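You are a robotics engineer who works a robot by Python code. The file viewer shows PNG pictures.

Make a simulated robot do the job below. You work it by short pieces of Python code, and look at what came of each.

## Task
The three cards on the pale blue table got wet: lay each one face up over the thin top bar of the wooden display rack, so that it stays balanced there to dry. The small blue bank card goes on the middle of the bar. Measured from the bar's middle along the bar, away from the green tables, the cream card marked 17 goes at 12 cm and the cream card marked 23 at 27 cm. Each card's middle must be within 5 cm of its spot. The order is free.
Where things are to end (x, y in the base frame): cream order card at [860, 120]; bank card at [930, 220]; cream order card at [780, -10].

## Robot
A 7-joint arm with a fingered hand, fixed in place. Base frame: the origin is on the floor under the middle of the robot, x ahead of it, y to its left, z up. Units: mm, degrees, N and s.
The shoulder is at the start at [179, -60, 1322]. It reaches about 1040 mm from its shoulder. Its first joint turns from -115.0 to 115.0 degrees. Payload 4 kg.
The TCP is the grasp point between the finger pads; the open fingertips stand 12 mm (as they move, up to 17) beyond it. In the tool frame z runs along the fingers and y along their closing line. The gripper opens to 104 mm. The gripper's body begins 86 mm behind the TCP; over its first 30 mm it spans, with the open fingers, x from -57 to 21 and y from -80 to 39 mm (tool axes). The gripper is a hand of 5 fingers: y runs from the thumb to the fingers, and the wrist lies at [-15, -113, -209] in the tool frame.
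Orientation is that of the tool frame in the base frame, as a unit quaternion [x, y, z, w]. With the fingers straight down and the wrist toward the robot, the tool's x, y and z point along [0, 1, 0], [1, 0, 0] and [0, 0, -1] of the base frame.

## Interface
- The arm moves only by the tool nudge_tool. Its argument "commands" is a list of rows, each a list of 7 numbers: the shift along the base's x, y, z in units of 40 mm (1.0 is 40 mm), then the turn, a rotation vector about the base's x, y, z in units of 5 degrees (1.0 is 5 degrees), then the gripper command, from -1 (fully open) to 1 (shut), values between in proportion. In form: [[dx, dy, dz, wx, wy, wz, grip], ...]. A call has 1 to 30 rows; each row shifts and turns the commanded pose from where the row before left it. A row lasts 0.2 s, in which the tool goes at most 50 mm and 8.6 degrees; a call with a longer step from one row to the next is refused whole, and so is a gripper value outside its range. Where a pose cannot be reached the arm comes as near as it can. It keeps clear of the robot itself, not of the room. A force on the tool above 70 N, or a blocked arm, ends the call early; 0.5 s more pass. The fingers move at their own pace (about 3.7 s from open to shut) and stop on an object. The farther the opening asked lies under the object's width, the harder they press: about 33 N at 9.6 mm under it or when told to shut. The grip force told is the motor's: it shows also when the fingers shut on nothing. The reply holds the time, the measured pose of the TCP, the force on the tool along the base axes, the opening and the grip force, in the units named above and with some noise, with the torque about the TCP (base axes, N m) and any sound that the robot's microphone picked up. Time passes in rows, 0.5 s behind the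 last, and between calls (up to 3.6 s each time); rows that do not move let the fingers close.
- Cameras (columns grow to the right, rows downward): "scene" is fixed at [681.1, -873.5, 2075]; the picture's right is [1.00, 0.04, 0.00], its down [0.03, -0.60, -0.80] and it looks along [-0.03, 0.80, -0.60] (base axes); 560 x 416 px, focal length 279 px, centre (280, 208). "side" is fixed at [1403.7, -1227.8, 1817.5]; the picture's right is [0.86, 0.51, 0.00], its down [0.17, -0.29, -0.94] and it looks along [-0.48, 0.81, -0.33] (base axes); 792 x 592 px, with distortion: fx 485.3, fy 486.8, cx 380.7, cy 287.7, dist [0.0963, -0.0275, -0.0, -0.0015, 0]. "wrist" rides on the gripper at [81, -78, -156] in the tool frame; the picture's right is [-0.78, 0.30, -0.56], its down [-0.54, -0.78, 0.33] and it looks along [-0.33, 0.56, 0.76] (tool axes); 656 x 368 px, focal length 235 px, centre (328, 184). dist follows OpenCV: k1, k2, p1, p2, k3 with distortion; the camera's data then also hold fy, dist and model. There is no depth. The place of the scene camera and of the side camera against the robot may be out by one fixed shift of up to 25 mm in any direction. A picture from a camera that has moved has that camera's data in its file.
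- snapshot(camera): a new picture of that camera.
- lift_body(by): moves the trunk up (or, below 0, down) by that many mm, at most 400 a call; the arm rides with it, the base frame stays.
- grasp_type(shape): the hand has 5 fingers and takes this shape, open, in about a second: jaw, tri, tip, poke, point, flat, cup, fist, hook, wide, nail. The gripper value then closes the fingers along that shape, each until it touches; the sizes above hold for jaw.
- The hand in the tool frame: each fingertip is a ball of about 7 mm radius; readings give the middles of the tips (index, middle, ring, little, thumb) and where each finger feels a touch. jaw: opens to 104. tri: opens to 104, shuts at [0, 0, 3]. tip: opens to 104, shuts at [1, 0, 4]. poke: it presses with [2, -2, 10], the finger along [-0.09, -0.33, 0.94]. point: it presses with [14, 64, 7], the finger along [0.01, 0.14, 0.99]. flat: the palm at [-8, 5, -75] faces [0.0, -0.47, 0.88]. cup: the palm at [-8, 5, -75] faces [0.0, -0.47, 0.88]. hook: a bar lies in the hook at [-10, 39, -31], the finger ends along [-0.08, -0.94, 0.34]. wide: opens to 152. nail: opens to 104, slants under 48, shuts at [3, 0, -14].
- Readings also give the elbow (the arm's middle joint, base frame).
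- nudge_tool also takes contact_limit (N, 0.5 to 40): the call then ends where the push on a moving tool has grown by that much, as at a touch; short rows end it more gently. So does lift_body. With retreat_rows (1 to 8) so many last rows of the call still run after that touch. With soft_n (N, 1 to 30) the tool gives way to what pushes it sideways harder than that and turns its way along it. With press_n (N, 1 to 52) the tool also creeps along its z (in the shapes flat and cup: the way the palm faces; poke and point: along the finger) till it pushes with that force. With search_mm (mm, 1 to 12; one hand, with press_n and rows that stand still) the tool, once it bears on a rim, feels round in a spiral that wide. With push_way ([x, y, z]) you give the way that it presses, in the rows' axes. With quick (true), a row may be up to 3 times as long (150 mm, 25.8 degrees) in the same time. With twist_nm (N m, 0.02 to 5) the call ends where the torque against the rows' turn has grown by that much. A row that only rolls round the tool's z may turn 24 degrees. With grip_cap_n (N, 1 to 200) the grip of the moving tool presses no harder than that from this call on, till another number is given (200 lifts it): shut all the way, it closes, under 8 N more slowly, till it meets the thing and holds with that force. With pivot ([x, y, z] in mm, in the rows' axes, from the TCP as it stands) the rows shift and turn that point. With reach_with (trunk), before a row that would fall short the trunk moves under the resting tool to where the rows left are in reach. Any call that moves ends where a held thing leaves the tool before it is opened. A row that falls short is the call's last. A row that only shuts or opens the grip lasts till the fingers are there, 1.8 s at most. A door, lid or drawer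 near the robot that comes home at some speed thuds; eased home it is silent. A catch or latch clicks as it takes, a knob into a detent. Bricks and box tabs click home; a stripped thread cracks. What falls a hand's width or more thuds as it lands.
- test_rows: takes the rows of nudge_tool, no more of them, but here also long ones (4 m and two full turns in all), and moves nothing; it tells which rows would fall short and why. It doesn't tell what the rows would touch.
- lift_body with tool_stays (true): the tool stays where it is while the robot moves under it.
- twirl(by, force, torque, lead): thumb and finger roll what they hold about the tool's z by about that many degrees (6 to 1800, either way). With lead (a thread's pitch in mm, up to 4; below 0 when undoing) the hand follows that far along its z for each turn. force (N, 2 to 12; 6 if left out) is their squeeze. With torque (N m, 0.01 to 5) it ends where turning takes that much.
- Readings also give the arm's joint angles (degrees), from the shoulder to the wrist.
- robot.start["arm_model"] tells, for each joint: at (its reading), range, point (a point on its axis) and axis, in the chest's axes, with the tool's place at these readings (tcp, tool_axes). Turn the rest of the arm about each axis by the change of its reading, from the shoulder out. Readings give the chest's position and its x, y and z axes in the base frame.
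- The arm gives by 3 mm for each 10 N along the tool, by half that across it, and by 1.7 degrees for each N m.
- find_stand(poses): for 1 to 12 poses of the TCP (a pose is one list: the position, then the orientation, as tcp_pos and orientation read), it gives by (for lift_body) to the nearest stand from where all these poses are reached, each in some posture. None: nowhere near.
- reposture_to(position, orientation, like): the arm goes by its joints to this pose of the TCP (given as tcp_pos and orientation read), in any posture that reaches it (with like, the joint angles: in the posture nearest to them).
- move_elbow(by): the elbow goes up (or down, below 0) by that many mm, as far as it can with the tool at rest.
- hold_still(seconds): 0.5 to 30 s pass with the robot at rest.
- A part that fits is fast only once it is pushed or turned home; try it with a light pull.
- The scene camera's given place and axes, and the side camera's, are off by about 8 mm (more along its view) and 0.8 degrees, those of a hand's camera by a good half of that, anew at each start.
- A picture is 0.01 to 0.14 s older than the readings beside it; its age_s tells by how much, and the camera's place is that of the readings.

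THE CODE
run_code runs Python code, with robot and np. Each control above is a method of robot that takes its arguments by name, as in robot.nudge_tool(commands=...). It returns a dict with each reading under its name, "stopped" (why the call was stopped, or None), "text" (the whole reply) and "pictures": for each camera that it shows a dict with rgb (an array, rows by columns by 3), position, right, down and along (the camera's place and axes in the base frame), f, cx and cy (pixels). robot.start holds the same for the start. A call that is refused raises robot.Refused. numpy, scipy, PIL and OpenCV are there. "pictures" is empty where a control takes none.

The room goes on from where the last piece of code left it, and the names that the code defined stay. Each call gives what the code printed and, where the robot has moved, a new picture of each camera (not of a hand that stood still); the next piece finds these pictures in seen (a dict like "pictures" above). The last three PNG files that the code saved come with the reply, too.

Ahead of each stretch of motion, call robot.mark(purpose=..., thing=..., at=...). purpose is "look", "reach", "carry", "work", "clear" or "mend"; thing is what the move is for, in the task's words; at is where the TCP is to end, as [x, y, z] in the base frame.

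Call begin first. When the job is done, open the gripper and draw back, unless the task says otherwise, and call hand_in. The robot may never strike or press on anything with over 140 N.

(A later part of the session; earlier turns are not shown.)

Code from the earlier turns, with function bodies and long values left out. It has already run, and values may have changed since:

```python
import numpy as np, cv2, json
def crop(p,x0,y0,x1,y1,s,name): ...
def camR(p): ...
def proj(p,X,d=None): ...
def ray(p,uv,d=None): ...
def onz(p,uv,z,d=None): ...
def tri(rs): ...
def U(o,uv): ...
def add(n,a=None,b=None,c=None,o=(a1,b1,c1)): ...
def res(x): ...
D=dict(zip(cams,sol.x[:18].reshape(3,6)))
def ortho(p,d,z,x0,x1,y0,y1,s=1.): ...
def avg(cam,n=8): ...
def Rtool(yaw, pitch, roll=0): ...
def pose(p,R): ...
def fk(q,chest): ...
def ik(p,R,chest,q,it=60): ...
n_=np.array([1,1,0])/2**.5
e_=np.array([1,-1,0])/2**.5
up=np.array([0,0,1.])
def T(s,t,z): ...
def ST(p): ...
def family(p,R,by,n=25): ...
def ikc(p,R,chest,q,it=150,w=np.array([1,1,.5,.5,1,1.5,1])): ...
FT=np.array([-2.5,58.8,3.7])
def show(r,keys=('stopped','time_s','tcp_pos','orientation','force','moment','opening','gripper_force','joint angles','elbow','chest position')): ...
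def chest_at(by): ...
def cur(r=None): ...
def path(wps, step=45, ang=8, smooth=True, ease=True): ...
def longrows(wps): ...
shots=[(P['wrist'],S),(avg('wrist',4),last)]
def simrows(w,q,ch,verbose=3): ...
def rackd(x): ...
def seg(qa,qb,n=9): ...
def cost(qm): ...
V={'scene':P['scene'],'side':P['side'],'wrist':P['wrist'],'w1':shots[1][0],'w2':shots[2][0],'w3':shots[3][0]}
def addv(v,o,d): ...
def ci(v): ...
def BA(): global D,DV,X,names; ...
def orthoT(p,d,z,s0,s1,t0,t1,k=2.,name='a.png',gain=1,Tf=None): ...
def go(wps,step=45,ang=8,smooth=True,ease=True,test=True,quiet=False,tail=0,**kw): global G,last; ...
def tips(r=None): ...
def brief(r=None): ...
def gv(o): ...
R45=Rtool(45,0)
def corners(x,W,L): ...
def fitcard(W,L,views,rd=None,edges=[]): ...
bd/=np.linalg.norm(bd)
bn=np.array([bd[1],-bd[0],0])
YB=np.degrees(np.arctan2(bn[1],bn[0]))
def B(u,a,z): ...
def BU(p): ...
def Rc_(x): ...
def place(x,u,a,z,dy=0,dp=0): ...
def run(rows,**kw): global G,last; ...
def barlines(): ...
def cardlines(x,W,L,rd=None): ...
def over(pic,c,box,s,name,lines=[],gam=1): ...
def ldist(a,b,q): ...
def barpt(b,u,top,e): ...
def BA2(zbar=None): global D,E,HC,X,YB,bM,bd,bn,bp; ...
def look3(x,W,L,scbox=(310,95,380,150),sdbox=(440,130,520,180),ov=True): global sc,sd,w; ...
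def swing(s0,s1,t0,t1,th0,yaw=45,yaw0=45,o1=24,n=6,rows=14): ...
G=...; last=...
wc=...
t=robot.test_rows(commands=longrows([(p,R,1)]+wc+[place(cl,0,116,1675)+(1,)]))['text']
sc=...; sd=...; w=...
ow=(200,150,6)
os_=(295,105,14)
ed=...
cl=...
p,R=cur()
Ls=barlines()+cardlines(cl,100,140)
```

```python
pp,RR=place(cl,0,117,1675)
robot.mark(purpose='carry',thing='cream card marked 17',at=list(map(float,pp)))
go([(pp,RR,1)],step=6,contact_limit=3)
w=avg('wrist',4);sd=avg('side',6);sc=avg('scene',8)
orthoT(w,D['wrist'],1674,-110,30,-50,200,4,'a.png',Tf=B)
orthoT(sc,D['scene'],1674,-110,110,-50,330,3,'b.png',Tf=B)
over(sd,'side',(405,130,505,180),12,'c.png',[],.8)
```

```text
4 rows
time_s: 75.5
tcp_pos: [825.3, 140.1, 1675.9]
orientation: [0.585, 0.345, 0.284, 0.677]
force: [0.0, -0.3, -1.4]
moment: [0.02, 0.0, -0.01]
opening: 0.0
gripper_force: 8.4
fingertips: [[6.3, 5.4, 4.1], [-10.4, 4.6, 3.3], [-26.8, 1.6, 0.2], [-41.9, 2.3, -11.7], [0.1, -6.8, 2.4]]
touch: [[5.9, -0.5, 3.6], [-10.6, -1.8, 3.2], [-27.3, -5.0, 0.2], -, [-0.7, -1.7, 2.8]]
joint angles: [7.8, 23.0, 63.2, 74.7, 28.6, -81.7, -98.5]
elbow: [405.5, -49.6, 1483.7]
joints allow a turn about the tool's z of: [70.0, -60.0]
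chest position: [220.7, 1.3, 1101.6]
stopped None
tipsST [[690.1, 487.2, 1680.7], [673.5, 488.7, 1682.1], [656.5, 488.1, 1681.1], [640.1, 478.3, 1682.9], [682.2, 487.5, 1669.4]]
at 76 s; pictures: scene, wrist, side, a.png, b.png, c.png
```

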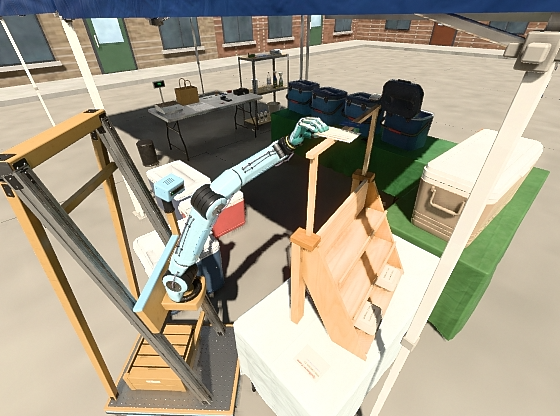

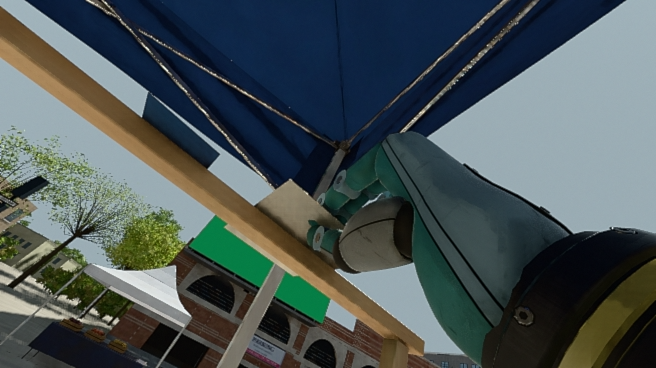

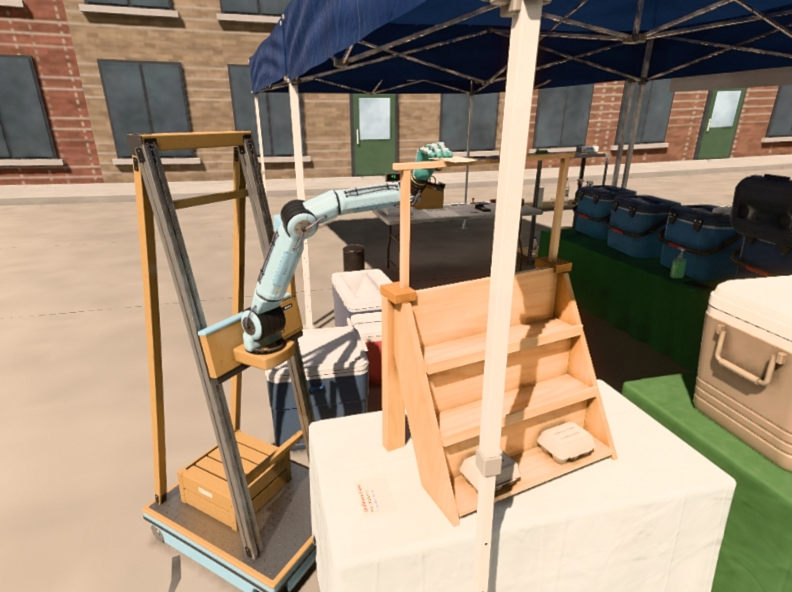

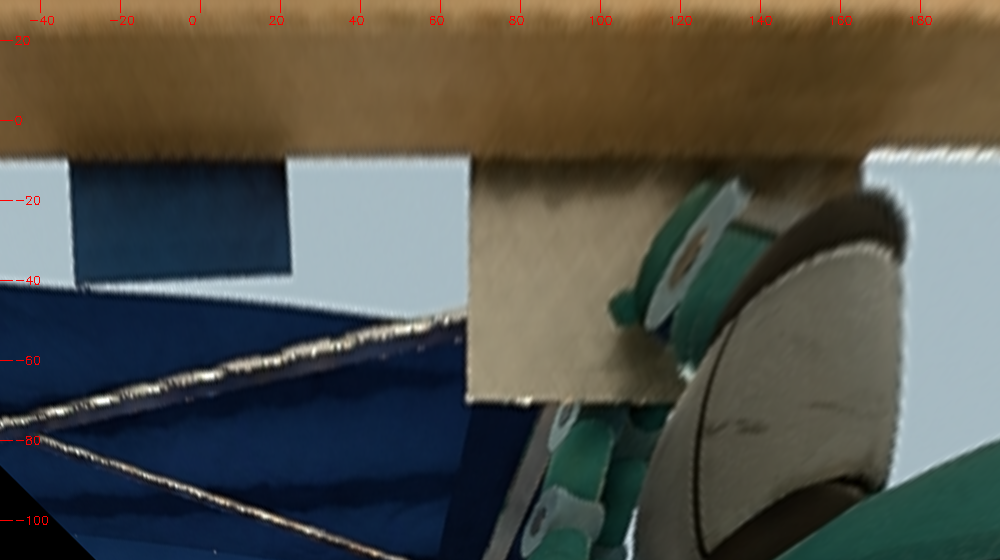

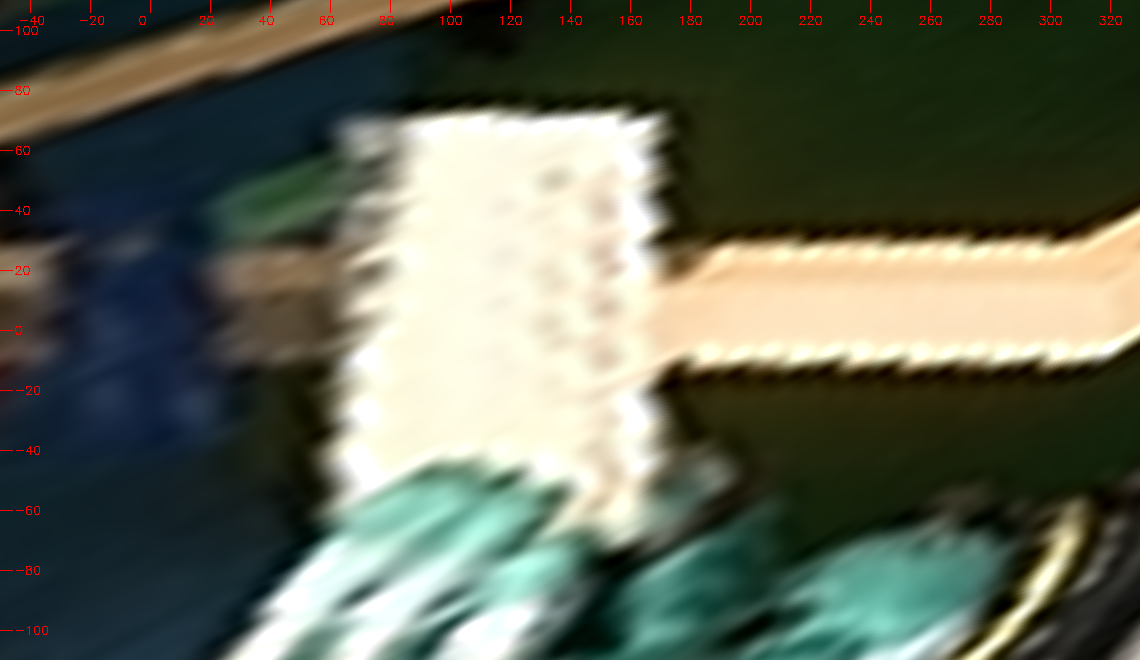

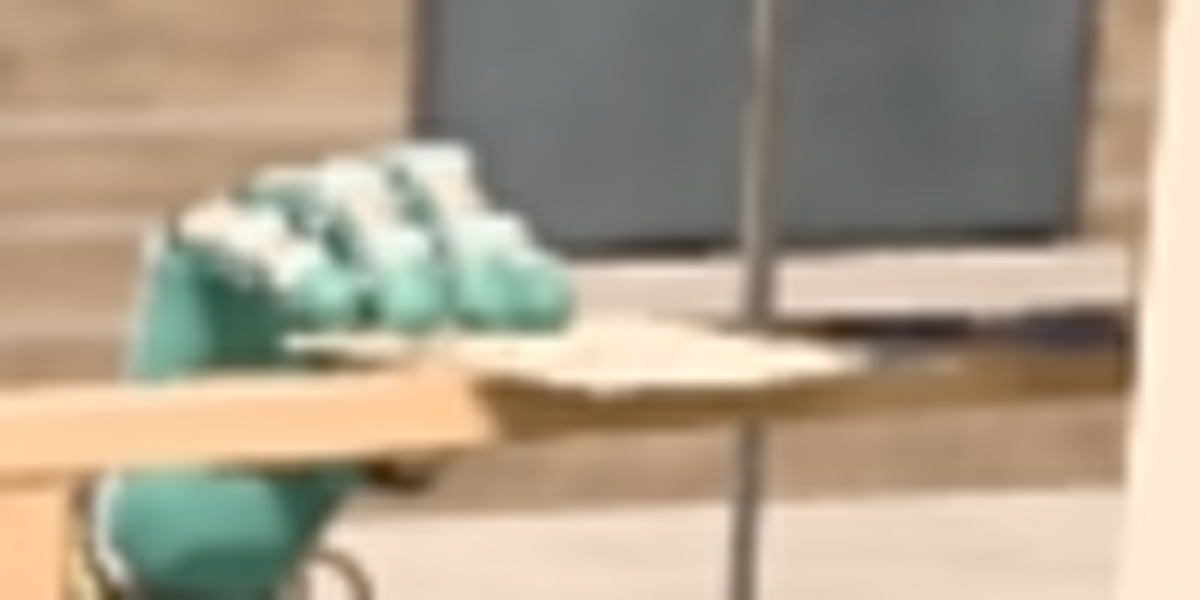

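```python
robot.mark(purpose='clear',thing='cream card marked 17',at=list(map(float,B(-100,125,1678))))
run([[0]*6+[gv(24)]])
print([BU(x) for x in tips()])
w=avg('wrist',4);sd=avg('side',6);sc=avg('scene',8)
orthoT(w,D['wrist'],1673,-110,30,-50,200,4,'a.png',Tf=B)
orthoT(sc,D['scene'],1673.5,-110,110,-50,330,3,'b.png',Tf=B)
over(sd,'side',(405,130,505,180),12,'c.png',[],.8)
```

```text
time_s: 77.0
tcp_pos: [825.2, 140.0, 1676.1]
orientation: [0.585, 0.345, 0.284, 0.677]
force: [-0.5, 0.3, -0.2]
mean force: [0.13, -0.17, 0.12]
moment: [-0.02, -0.01, 0.01]
opening: 23.0
gripper_force: 0.0
fingertips: [[6.1, 18.9, 4.2], [-11.3, 18.9, 2.8], [-27.0, 19.0, 0.5], [-42.6, 22.1, -12.1], [-0.7, -20.8, 3.6]]
joint angles: [7.8, 23.0, 63.2, 74.7, 28.6, -81.7, -98.5]
elbow: [405.5, -49.6, 1483.7]
joints allow a turn about the tool's z of: [70.0, -60.0]
chest position: [220.7, 1.3, 1101.6]
stopped None
tipsST [[691.4, 486.0, 1694.3], [674.1, 487.0, 1696.5], [658.4, 486.8, 1698.5], [641.6, 476.1, 1702.7], [679.8, 490.1, 1655.9]]
[array([ -45.3,  104.7, 1694.3]), array([ -47.9,  121.9, 1696.5]), array([ -51.3,  137.2, 1698.5]), array([ -65.1,  151.5, 1702.7]), array([ -43.7,  117. , 1655.9])]
at 77 s; pictures: scene, wrist, side, a.png, b.png, c.png
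```

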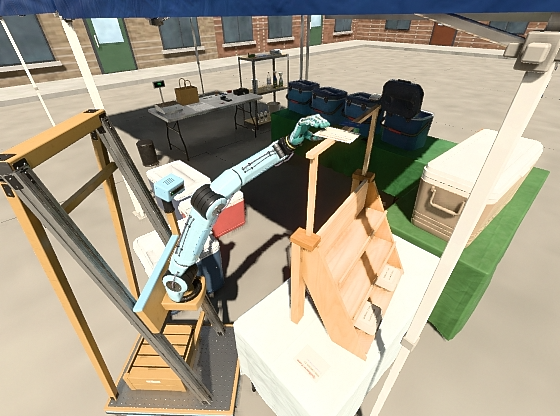

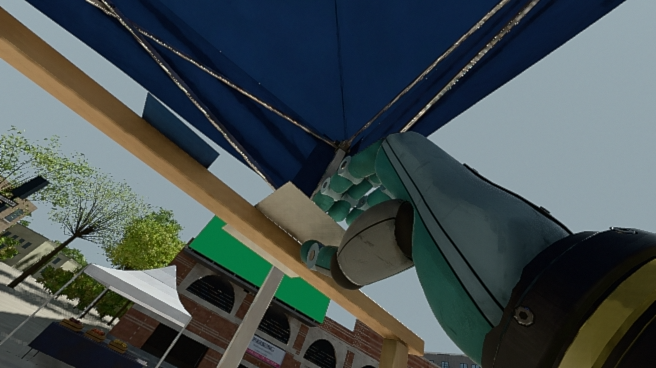

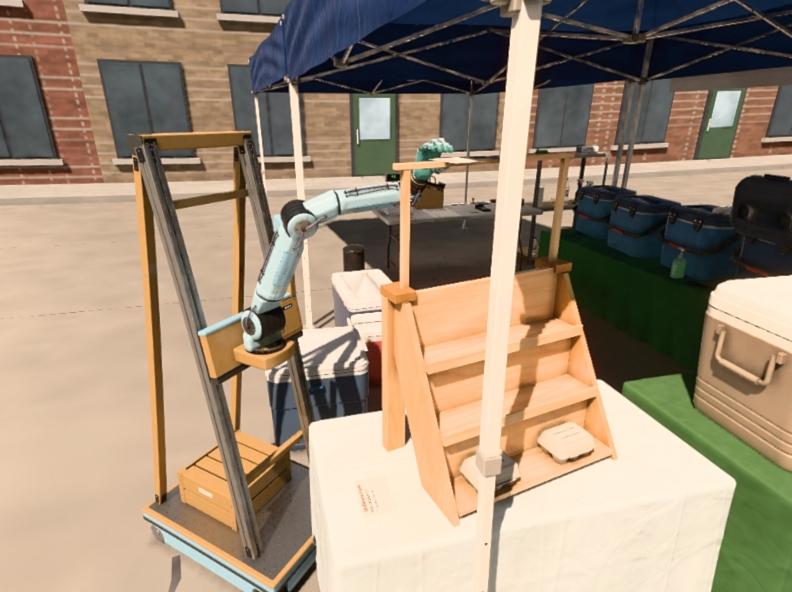

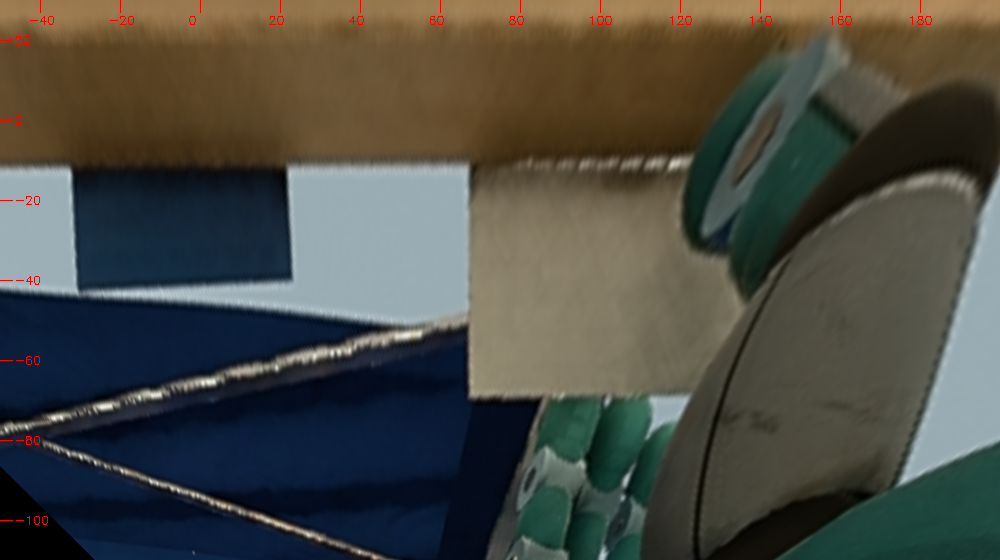

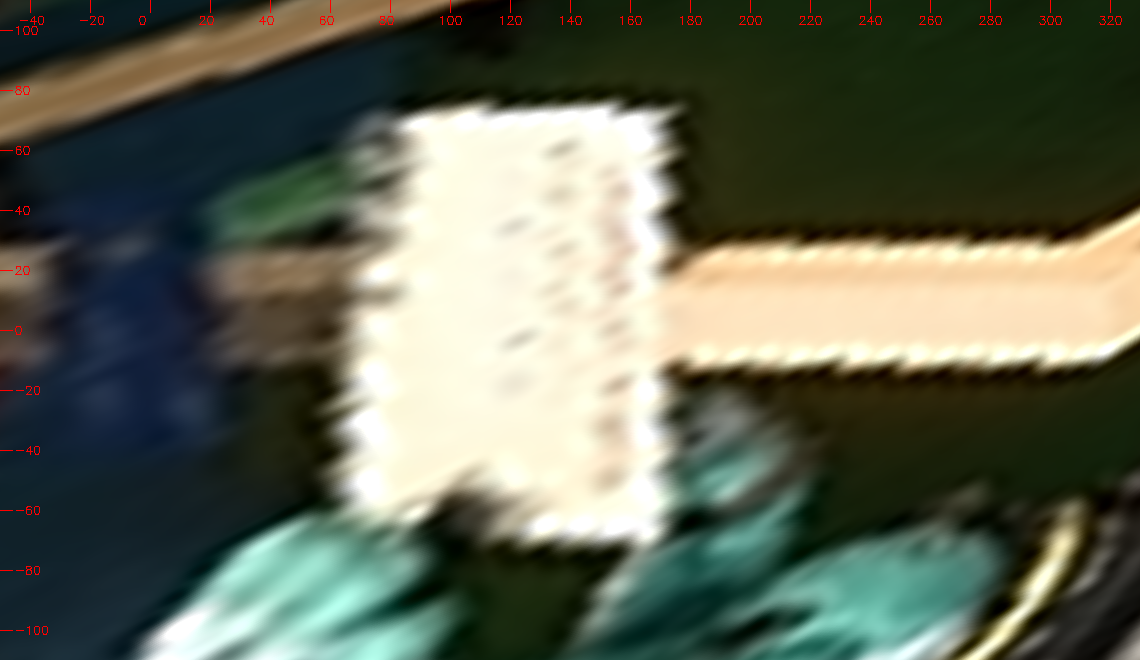

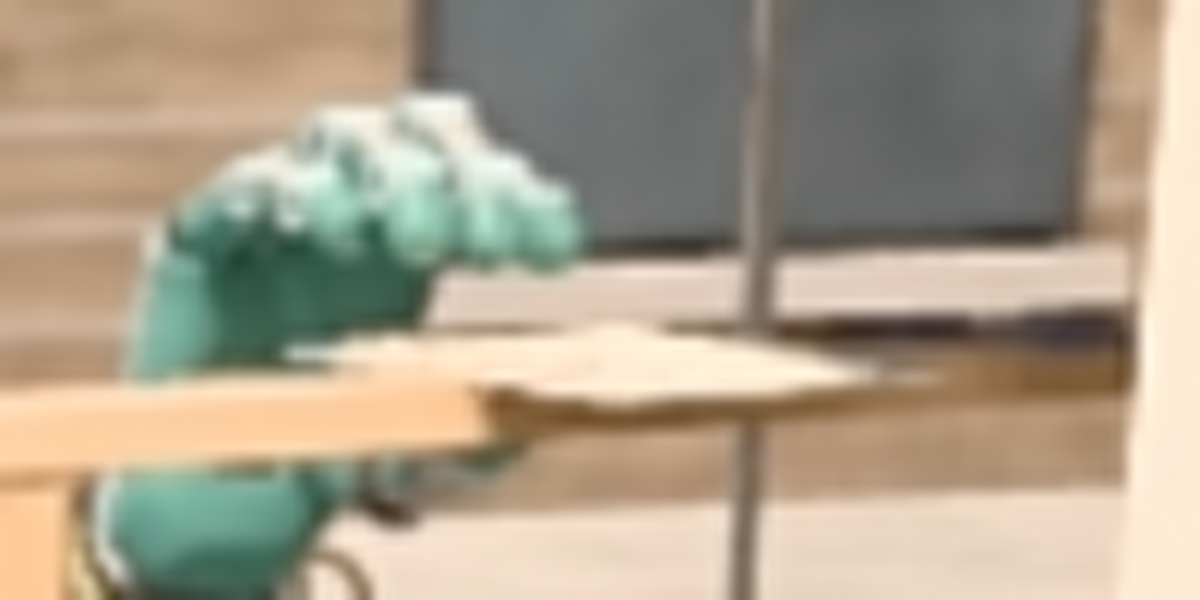

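```python
p,R=cur();RR_=Rtool(45,96)
wl=[(p-42*bn-5*bd,R,gv(24),2.5),(B(-85,200,1712),Rtool(YB,0,-3),gv(24)),(B(-55,300,1742),Rtool(-32,0),gv(24)),(np.array([697,-260,1712.]),Rtool(-24,2),gv(50)),(np.array([660,-420,1440.]),Rtool(0,14),gv(90)),(np.array([670,-420,1080.]),Rtool(28,50),-1),
 (T(360,745,860)-Rtool(43,88)@FT,Rtool(43,88),-1),(T(400,740,785)-RR_@FT,RR_,-1,2.5),(T(403,740,757)-RR_@FT,RR_,-1,1.5)]
ext=[(T(403,740,747)-RR_@FT,RR_,-1),(T(262,740,747)-RR_@FT,RR_,-1),(T(228,740,742),R45,-1)]
t=robot.test_rows(commands=longrows([(p,R,G)]+wl+ext))['text'];print(t)
if t.startswith('every'):
    rows=path([(p,R,G)]+wl);print(len(rows))
    k=max(len(rows)-30,10)
    robot.mark(purpose='clear',thing='cream card marked 17',at=list(map(float,p+40*np.sum(np.array(rows)[:k,:3],0))))
    if run(rows[:k]):
        robot.mark(purpose='reach',thing='cream card marked 23',at=list(map(float,T(403,740,747)-RR_@FT)))
        run(rows[k:])
        w=avg('wrist',3);orthoT(w,D['wrist'],740.4,220,480,620,860,3.5,'a.png')
```

```text
every row is in reach
fingertips at the last pose, as now bent (base frame): [[683.0, -355.0, 760.0], [694.0, -368.0, 760.0], [703.0, -381.0, 760.0], [705.0, -401.0, 762.0], [686.0, -360.0, 721.0]]
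42
time_s: 80.9
tcp_pos: [703.1, -181.4, 1726.5]
orientation: [0.609, 0.373, 0.367, 0.595]
force: [0.1, -0.3, -0.9]
moment: [-0.01, -0.01, 0.01]
opening: 40.7
gripper_force: 0.1
fingertips: [[6.5, 26.4, 4.2], [-11.1, 27.3, 2.5], [-28.3, 27.9, 0.3], [-41.6, 28.5, -13.1], [0.3, -28.4, 3.3]]
joint angles: [28.1, -16.3, 14.1, 96.7, 26.3, -29.2, -27.3]
elbow: [153.4, -14.4, 1519.4]
joints allow a turn about the tool's z of: [190.0, -40.0]
chest position: [220.3, 1.0, 1102.0]
stopped None
tipsST [[376.5, 628.0, 1752.8], [359.2, 631.8, 1753.7], [342.2, 635.1, 1754.3], [325.4, 626.6, 1755.1], [370.1, 627.9, 1698.0]]
time_s: 87.4
tcp_pos: [765.5, -276.9, 763.9]
orientation: [0.384, 0.922, -0.048, -0.022]
force: [0.2, -0.6, -0.4]
moment: [-0.01, -0.01, 0.02]
opening: 103.9
gripper_force: 0.1
fingertips: [[5.4, 58.6, 2.2], [-11.8, 58.9, 4.1], [-28.0, 58.6, -0.1], [-43.4, 56.7, -18.3], [0.1, -58.5, 1.6]]
joint angles: [3.0, 64.6, -39.6, 98.6, -89.1, -62.0, 40.0]
elbow: [615.6, -107.4, 1257.9]
joints allow a turn about the tool's z of: [270.0, -270.0]
chest position: [220.2, -0.8, 1101.2]
stopped None
tipsST [[403.6, 731.9, 755.6], [403.6, 749.1, 753.6], [403.7, 765.3, 757.7], [403.6, 780.8, 776.0], [287.2, 736.8, 768.5]]
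at 87 s; pictures: scene, wrist, side, a.png
```

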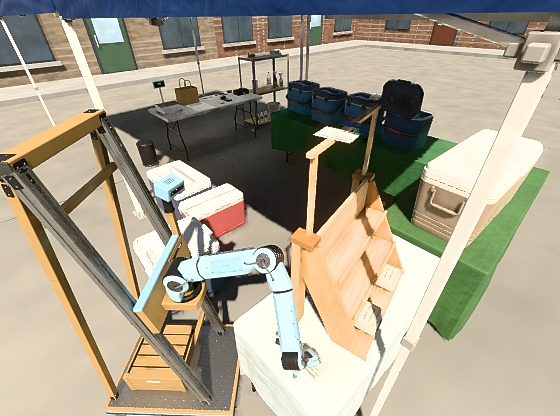

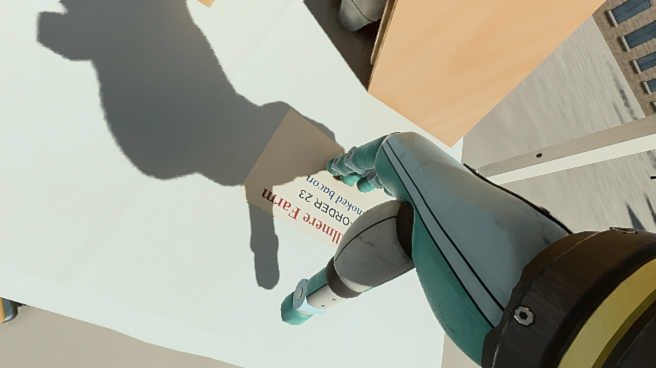

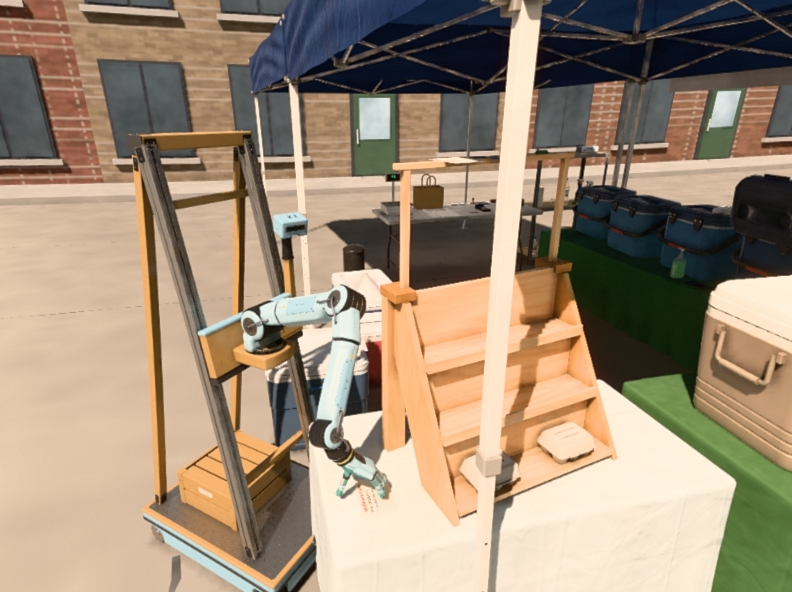

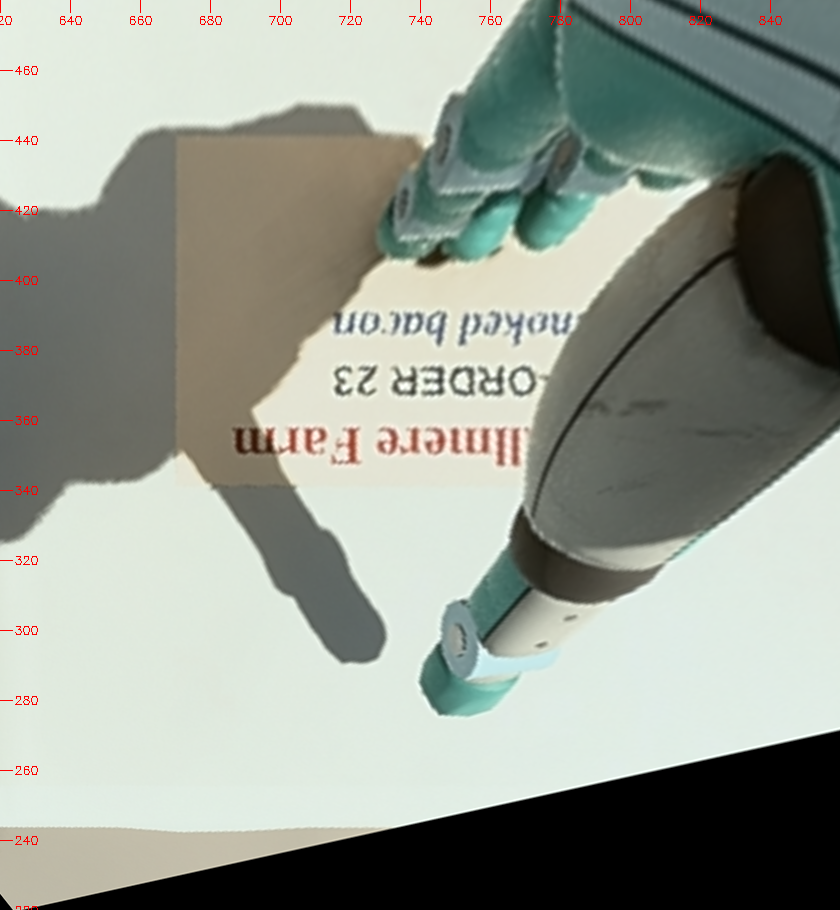

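```python
p,R=cur();ch=np.array(last['chest position'])
q=np.array(last['joint angles']);ds=[]
for s in np.linspace(403,265,8):
    q,e,J=ik(T(s,740,746)-RR_@FT,RR_,ch,q);ds.append(np.hypot(J[3][0]-706,J[3][1]+42))
print(np.array(ds))
simrows([(T(265,740,746)-RR_@FT,RR_,-1)]+swing(265,233,740,742,96),q,ch,2)
if min(ds)>100:
    go([(T(403,740,746)-RR_@FT,RR_,-1)],step=3,ease=False,contact_limit=4)
    p,R=cur()
    robot.mark(purpose='work',thing='cream card marked 23',at=list(map(float,p-130*n_)))
    go([(p-130*n_,R,-1)],step=8,press_n=6,push_way=[0,0,-1])
    w=avg('wrist',3);orthoT(w,D['wrist'],740.4,170,420,620,860,3.5,'a.png')
    sd=avg('side',3);orthoT(sd,D['side'],740.4,170,420,620,860,3.5,'b.png',gain=2)
```

```text
[111.3 118.8 127.  135.9 145.4 155.5 166.1 177.2]
0 [ 667.8 -375.2  764.1] [ 13.9  65.5 -42.9 102.  -92.4 -68.4  28. ] 0.0 [ 599.3 -182.6 1250.9]
2 [ 667.6 -375.6  765.7] [ 19.7  65.9 -39.5 101.1 -90.6 -74.9  23.7] 0.0 [ 587.3 -218.7 1246.9]
4 [ 668.1 -375.5  757.6] [ 28.1  69.2 -33.9  97.8 -88.7 -84.8  18.7] 0.0 [ 568.9 -272.4 1221.5]
6 [ 670.7 -373.4  751.8] [ 35.5  73.8 -28.3  92.9 -87.8 -94.6  15.9] 0.0 [ 548.2 -317.6 1186.3]
8 [ 673.8 -370.7  747.6] [  41.6   79.4  -22.6   86.7  -87.3 -103.8   14.8] 0.0 [ 526.1 -353.  1143.2]
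10 [ 676.7 -368.2  744.8] [  46.6   85.9  -16.9   79.3  -86.8 -112.5   15.4] 0.0 [ 503.7 -377.4 1094.1]
12 [ 678.8 -366.5  743. ] [  55.4   92.3   -3.5   70.8  -92.9 -115.    17.7] 0.002 [ 457.6 -408.8 1044.7]
14 [ 682.8 -362.9  742.5] [  64.2  101.4   14.3   61.4 -102.7 -115.    23.1] 0.004 [ 406.1 -423.3  980. ]
15 [ 684.1 -361.7  742.5] [  66.1  104.2   19.2   58.9 -105.5 -115.    25. ] 0.002 [ 394.6 -422.1  961. ]
3 rows
time_s: 88.4
tcp_pos: [765.0, -277.9, 758.2]
orientation: [0.381, 0.924, -0.045, -0.018]
force: [-0.3, -0.8, 1.0]
moment: [0.06, -0.08, 0.02]
opening: 103.8
gripper_force: 0.0
fingertips: [[5.4, 58.6, 2.2], [-11.8, 58.9, 4.1], [-28.0, 58.6, -0.1], [-43.4, 56.7, -18.3], [0.1, -58.5, 1.6]]
touch: [-, [-8.1, 62.1, 10.5], -, -, -]
joint angles: [3.5, 65.2, -39.1, 98.4, -88.4, -62.0, 38.7]
elbow: [614.9, -106.2, 1249.5]
joints allow a turn about the tool's z of: [270.0, -270.0]
chest position: [220.2, -0.8, 1101.3]
stopped None
tipsST [[402.5, 731.9, 750.3], [402.7, 749.1, 748.4], [402.9, 765.3, 752.7], [402.8, 780.6, 771.0], [286.1, 737.5, 762.3]]
17 rows
time_s: 92.5
tcp_pos: [675.3, -368.8, 756.7]
orientation: [0.38, 0.924, -0.038, -0.014]
force: [0.5, 1.8, 6.1]
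moment: [0.29, -0.32, 0.1]
opening: 103.9
gripper_force: 0.1
fingertips: [[5.4, 58.6, 2.2], [-10.9, 62.2, 4.2], [-28.0, 58.6, -0.1], [-43.4, 56.7, -18.3], [0.1, -58.5, 1.6]]
touch: [-, [-8.5, 65.2, 10.4], -, -, -]
joint angles: [14.4, 65.8, -41.4, 101.7, -91.4, -68.2, 27.1]
elbow: [599.9, -186.3, 1248.0]
joints allow a turn about the tool's z of: [290.0, -260.0]
chest position: [220.0, -0.8, 1101.3]
stopped None
tipsST [[274.9, 732.6, 749.8], [278.4, 748.9, 747.5], [275.3, 766.0, 752.1], [274.9, 781.3, 770.5], [158.3, 738.5, 759.8]]
at 92 s; pictures: scene, wrist, side, a.png, b.png
```

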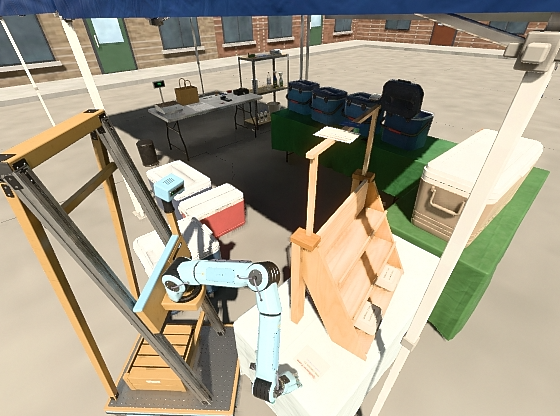

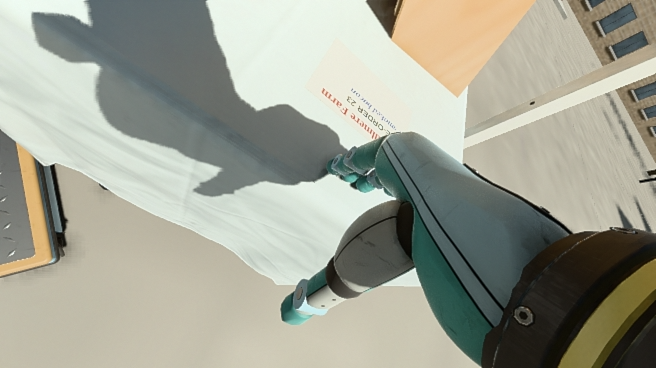

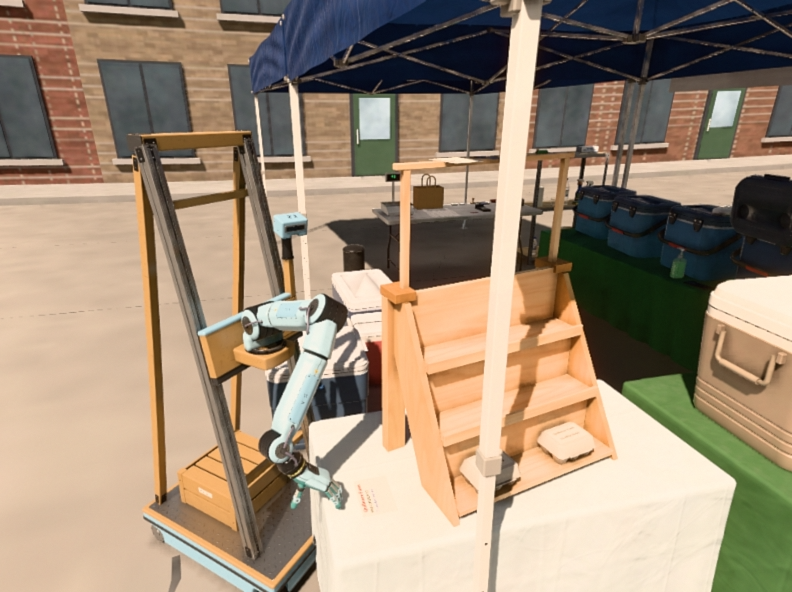

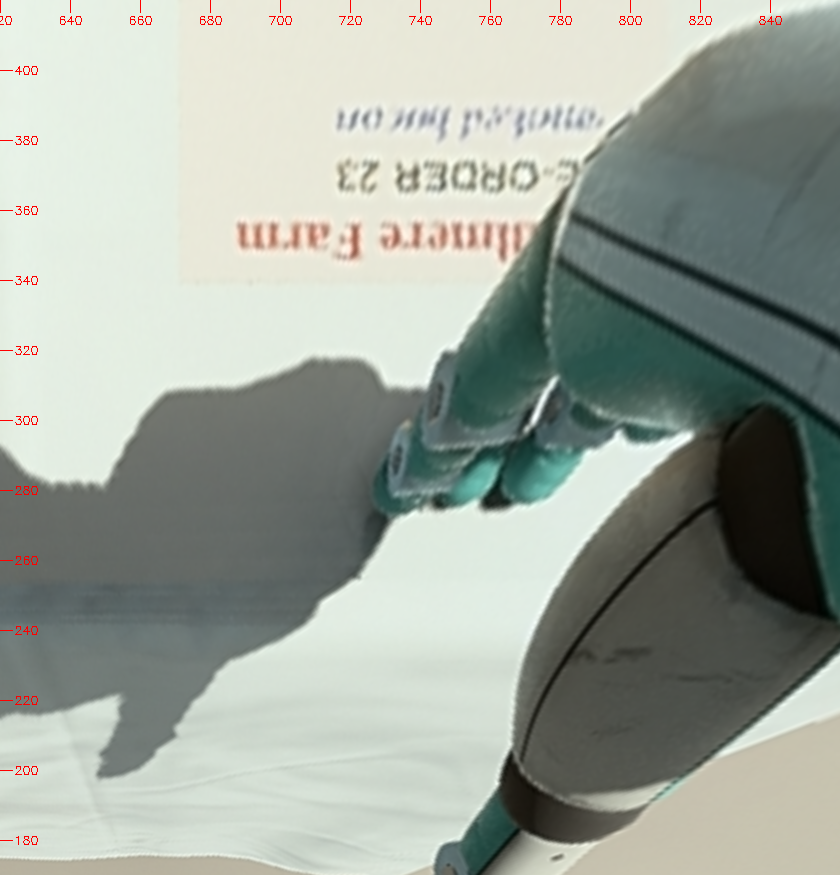

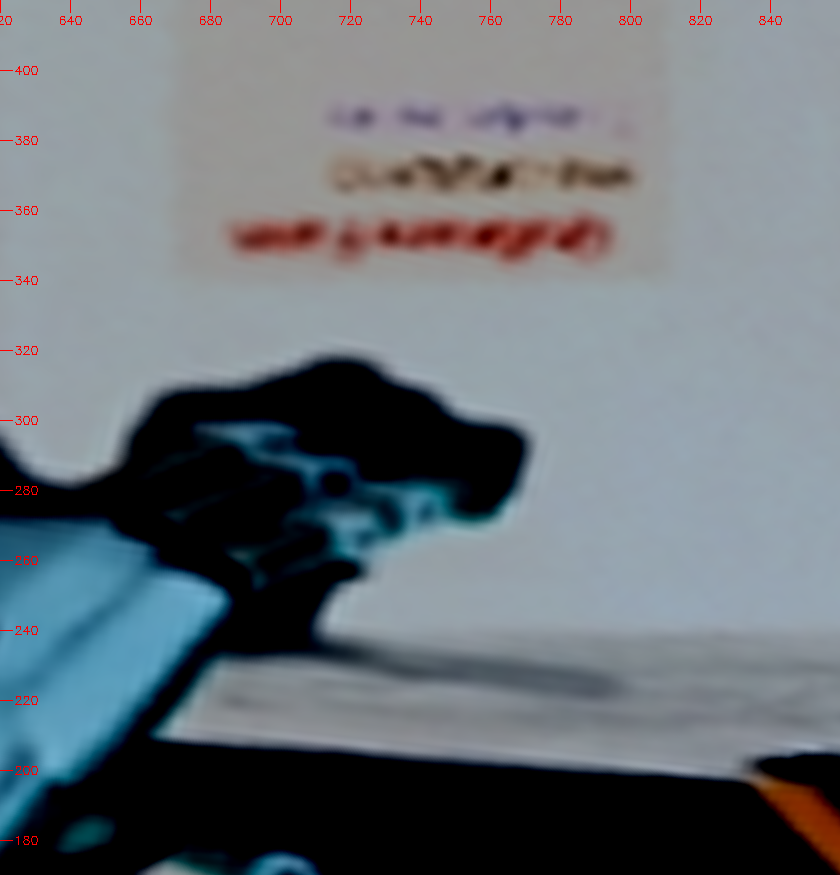

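```python
robot.mark(purpose='mend',thing='cream card marked 23',at=list(map(float,T(312,738,718))))
R88=Rtool(45,88)
go([(T(285,740,765)-RR_@FT,RR_,-1,1),(T(335,740,775)-R88@FT,R88,-1,2)])
last=robot.grasp_type(shape='wide');brief()
```

```text
3 rows
time_s: 93.8
tcp_pos: [714.5, -328.1, 774.0]
orientation: [0.384, 0.923, 0.005, 0.0]
force: [-0.3, 0.1, 0.8]
moment: [-0.01, 0.0, -0.02]
opening: 103.9
gripper_force: 0.0
fingertips: [[5.4, 58.6, 2.2], [-11.0, 58.7, 4.5], [-28.0, 58.6, -0.1], [-43.4, 56.7, -18.3], [0.1, -58.5, 1.6]]
joint angles: [12.4, 63.4, -38.6, 101.8, -89.3, -69.3, 29.8]
elbow: [599.3, -166.0, 1262.8]
joints allow a turn about the tool's z of: [290.0, -260.0]
chest position: [220.2, -1.0, 1101.2]
stopped None
tipsST [[331.9, 732.0, 772.4], [331.9, 748.4, 770.0], [331.7, 765.4, 774.5], [329.6, 780.9, 792.7], [214.7, 736.9, 771.9]]
time_s: 94.7
tcp_pos: [714.8, -327.9, 774.4]
orientation: [0.384, 0.923, 0.006, 0.0]
force: [1.0, -1.0, 0.1]
moment: [0.0, -0.01, 0.0]
opening: 149.8
gripper_force: 0.1
fingertips: [[5.7, 81.0, -12.4], [-11.0, 81.1, -12.1], [-27.0, 79.2, -12.3], [-44.1, 71.6, -32.3], [-0.6, -82.8, -13.9]]
joint angles: [12.4, 63.4, -38.6, 101.8, -89.3, -69.3, 29.9]
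elbow: [597.3, -169.0, 1263.6]
chest position: [220.2, -1.0, 1101.3]
stopped None
tipsST [[354.5, 731.9, 787.7], [354.5, 748.6, 787.3], [352.6, 764.6, 787.5], [344.7, 781.8, 807.3], [190.6, 737.7, 787.4]]
at 95 s; pictures: scene, wrist, side
```

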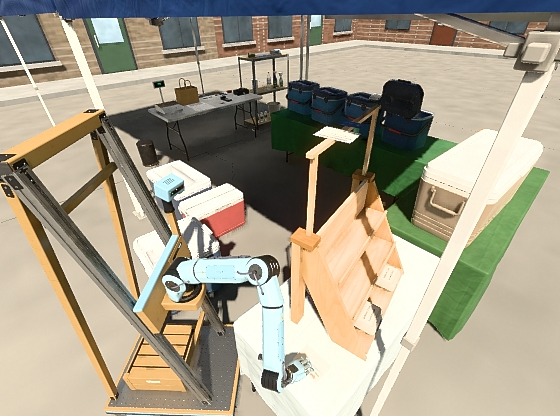

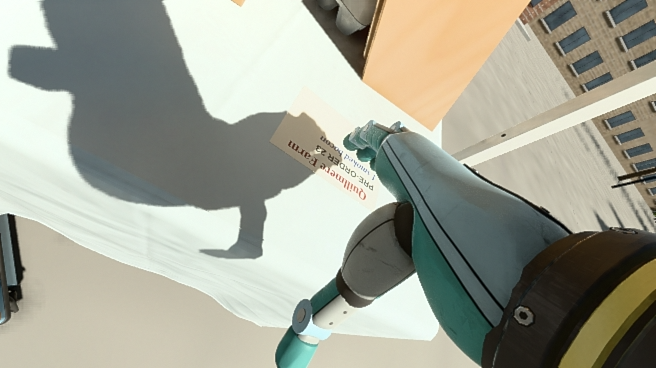

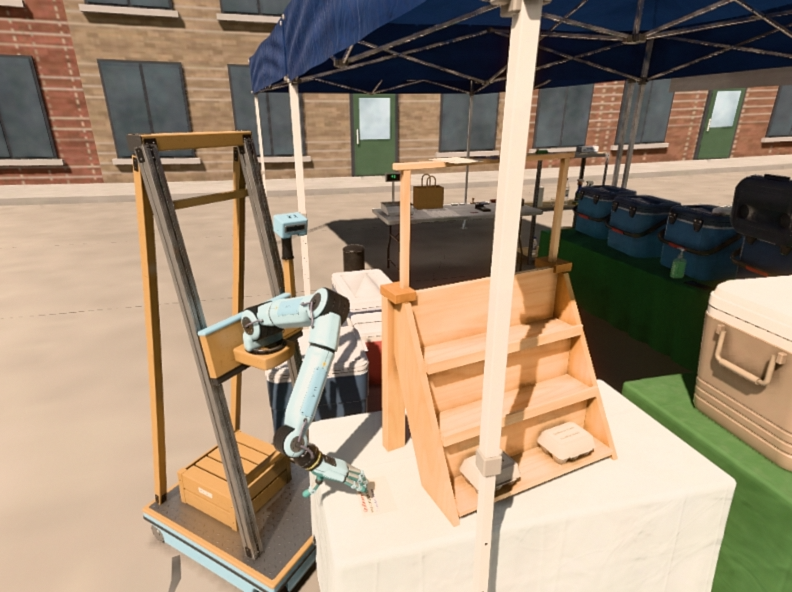

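```python
w=avg('wrist',4);sd=avg('side',10)
over(sd,'side',(290,435,390,515),12,'a.png');over(w,'wrist',(310,100,430,200),9,'b.png');over(V['w2'],'wrist',(310,100,430,200),9,'c.png')
```

```text
at 95 s; pictures: a.png, b.png, c.png
```

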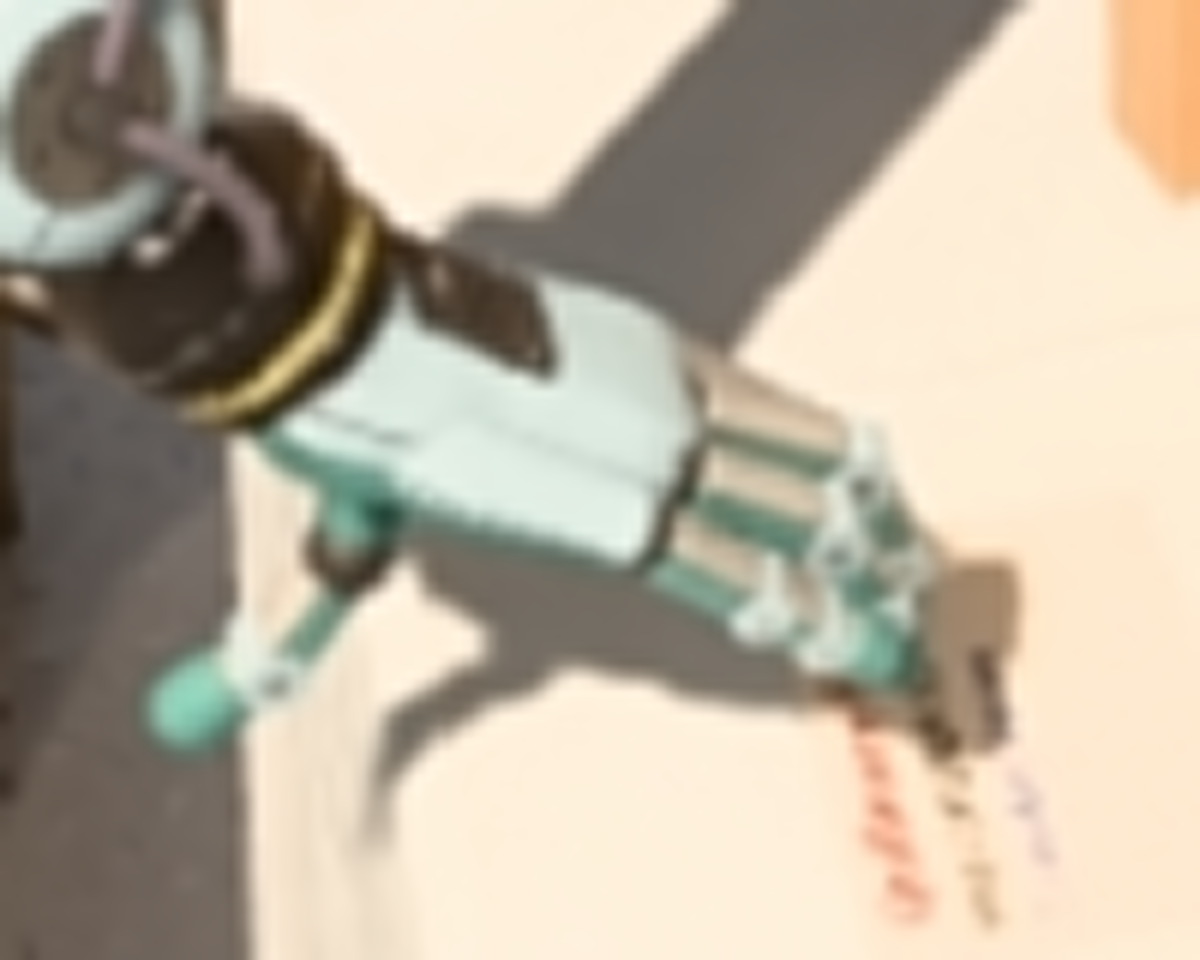

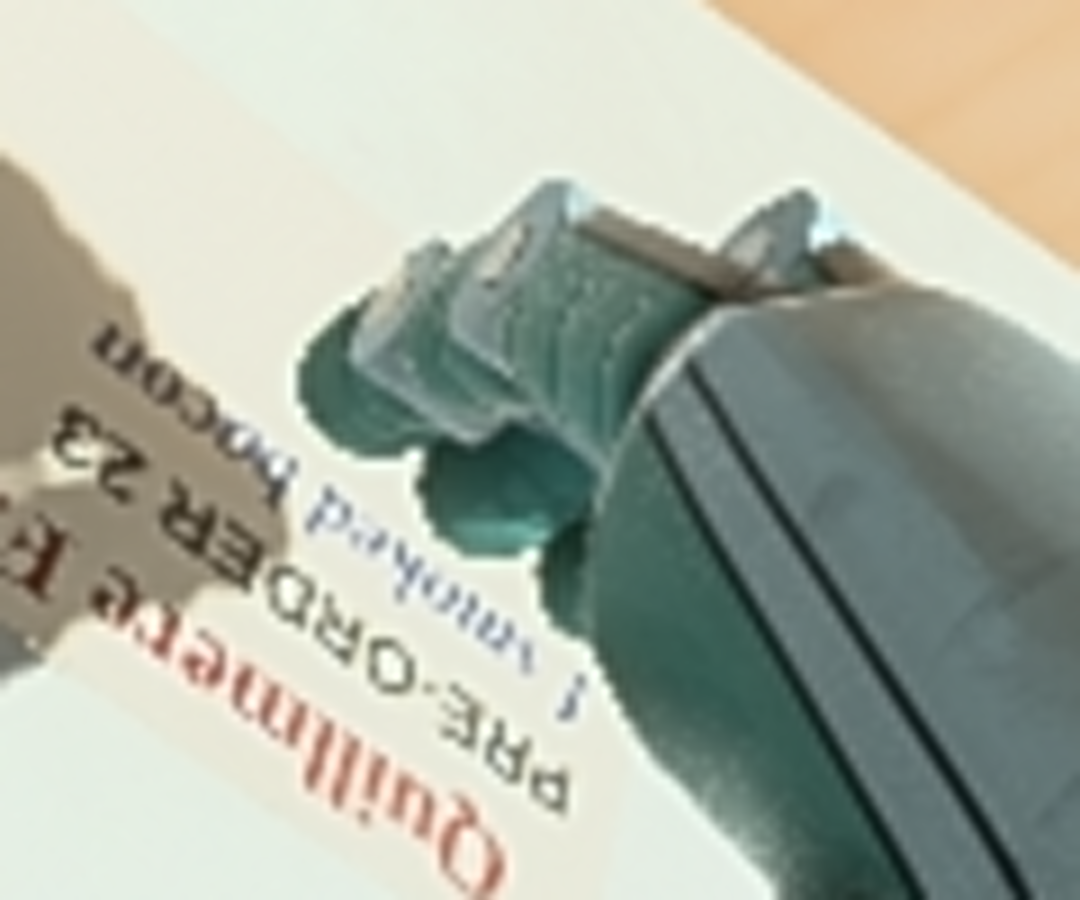

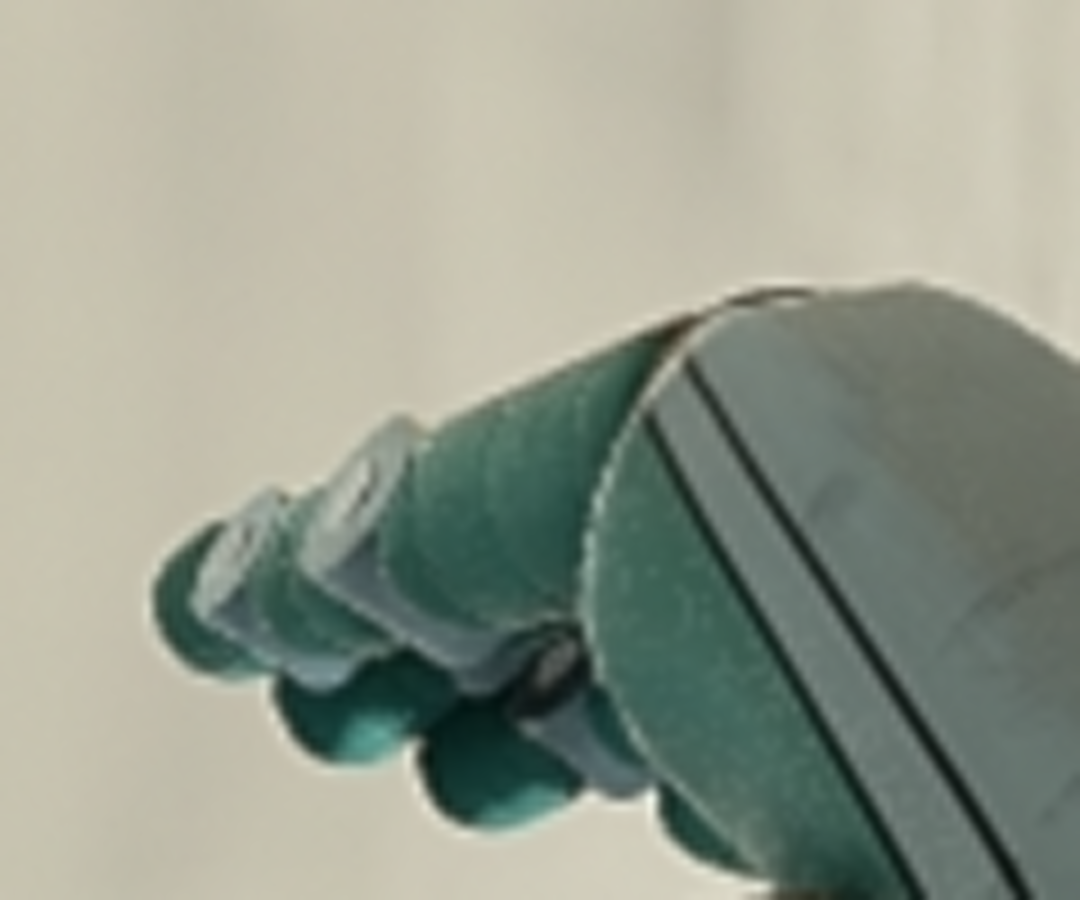

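```python
def intool(pic,rd,uv,x):
    p,R=cur(rd);t,v=ray(pic,uv,D['wrist']);t=R.T@(t-p);v=R.T@v;return t+v*(x-t[0])/v[0]
o=(310,100,9)
for xh in (12,14,16):
  for nm,pic,rd,pts_ in [('wide',w,last,[(370,380),(400,295),(505,255)]),('jaw',V['w2'],shots[2][1],[(225,600),(240,550),(355,485)])]:
    a=[intool(pic,rd,U(o,uv),x) for uv,x in zip(pts_,(6,xh,xh+1))];d=a[0]-a[1];d2=a[1]-a[2]
    print(xh,nm,*a,np.degrees(np.arctan2(d[1],d[2])).round(),np.degrees(np.arctan2(d2[1],d2[2])).round())
```

```text
12 wide [  6.   87.8 -10.5] [ 12.   86.5 -22.8] [ 13.   76.2 -42.3] 6.0 28.0
12 jaw [ 6.  63.6  7. ] [12.  59.1 -5.7] [ 13.   54.4 -27. ] 19.0 12.0
14 wide [  6.   87.8 -10.5] [ 14.   81.6 -26.9] [ 15.   71.5 -45.8] 21.0 28.0
14 jaw [ 6.  63.6  7. ] [ 14.   55.  -10.2] [ 15.   50.4 -30.9] 27.0 13.0
16 wide [  6.   87.8 -10.5] [ 16.   76.7 -30.9] [ 17.   66.9 -49.3] 29.0 28.0
16 jaw [ 6.  63.6  7. ] [ 16.   50.9 -14.7] [ 17.   46.4 -34.9] 30.0 13.0
at 95 s; pictures: none, as the robot has not moved
```

```python
last=robot.grasp_type(shape='flat');brief()
w=avg('wrist',4);sd=avg('side',6)
over(sd,'side',(290,435,390,515),12,'a.png')
```

```text
time_s: 95.6
tcp_pos: [714.7, -327.8, 774.3]
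orientation: [0.384, 0.923, 0.006, 0.0]
force: [1.0, 0.0, 0.0]
moment: [0.01, 0.01, 0.0]
opening: 96.3
gripper_force: 0.1
fingertips: [[12.2, 95.8, -23.8], [-10.5, 106.1, -20.9], [-33.0, 98.1, -23.9], [-54.8, 76.8, -38.0], [53.7, 48.9, -45.4]]
joint angles: [12.4, 63.4, -38.6, 101.8, -89.3, -69.3, 29.9]
elbow: [597.3, -169.0, 1263.6]
chest position: [220.2, -1.0, 1101.3]
stopped None
tipsST [[369.1, 725.4, 799.2], [379.4, 748.1, 796.3], [371.3, 770.6, 799.1], [349.8, 792.4, 812.9], [322.1, 683.8, 820.5]]
at 96 s; pictures: scene, wrist, side, a.png
```

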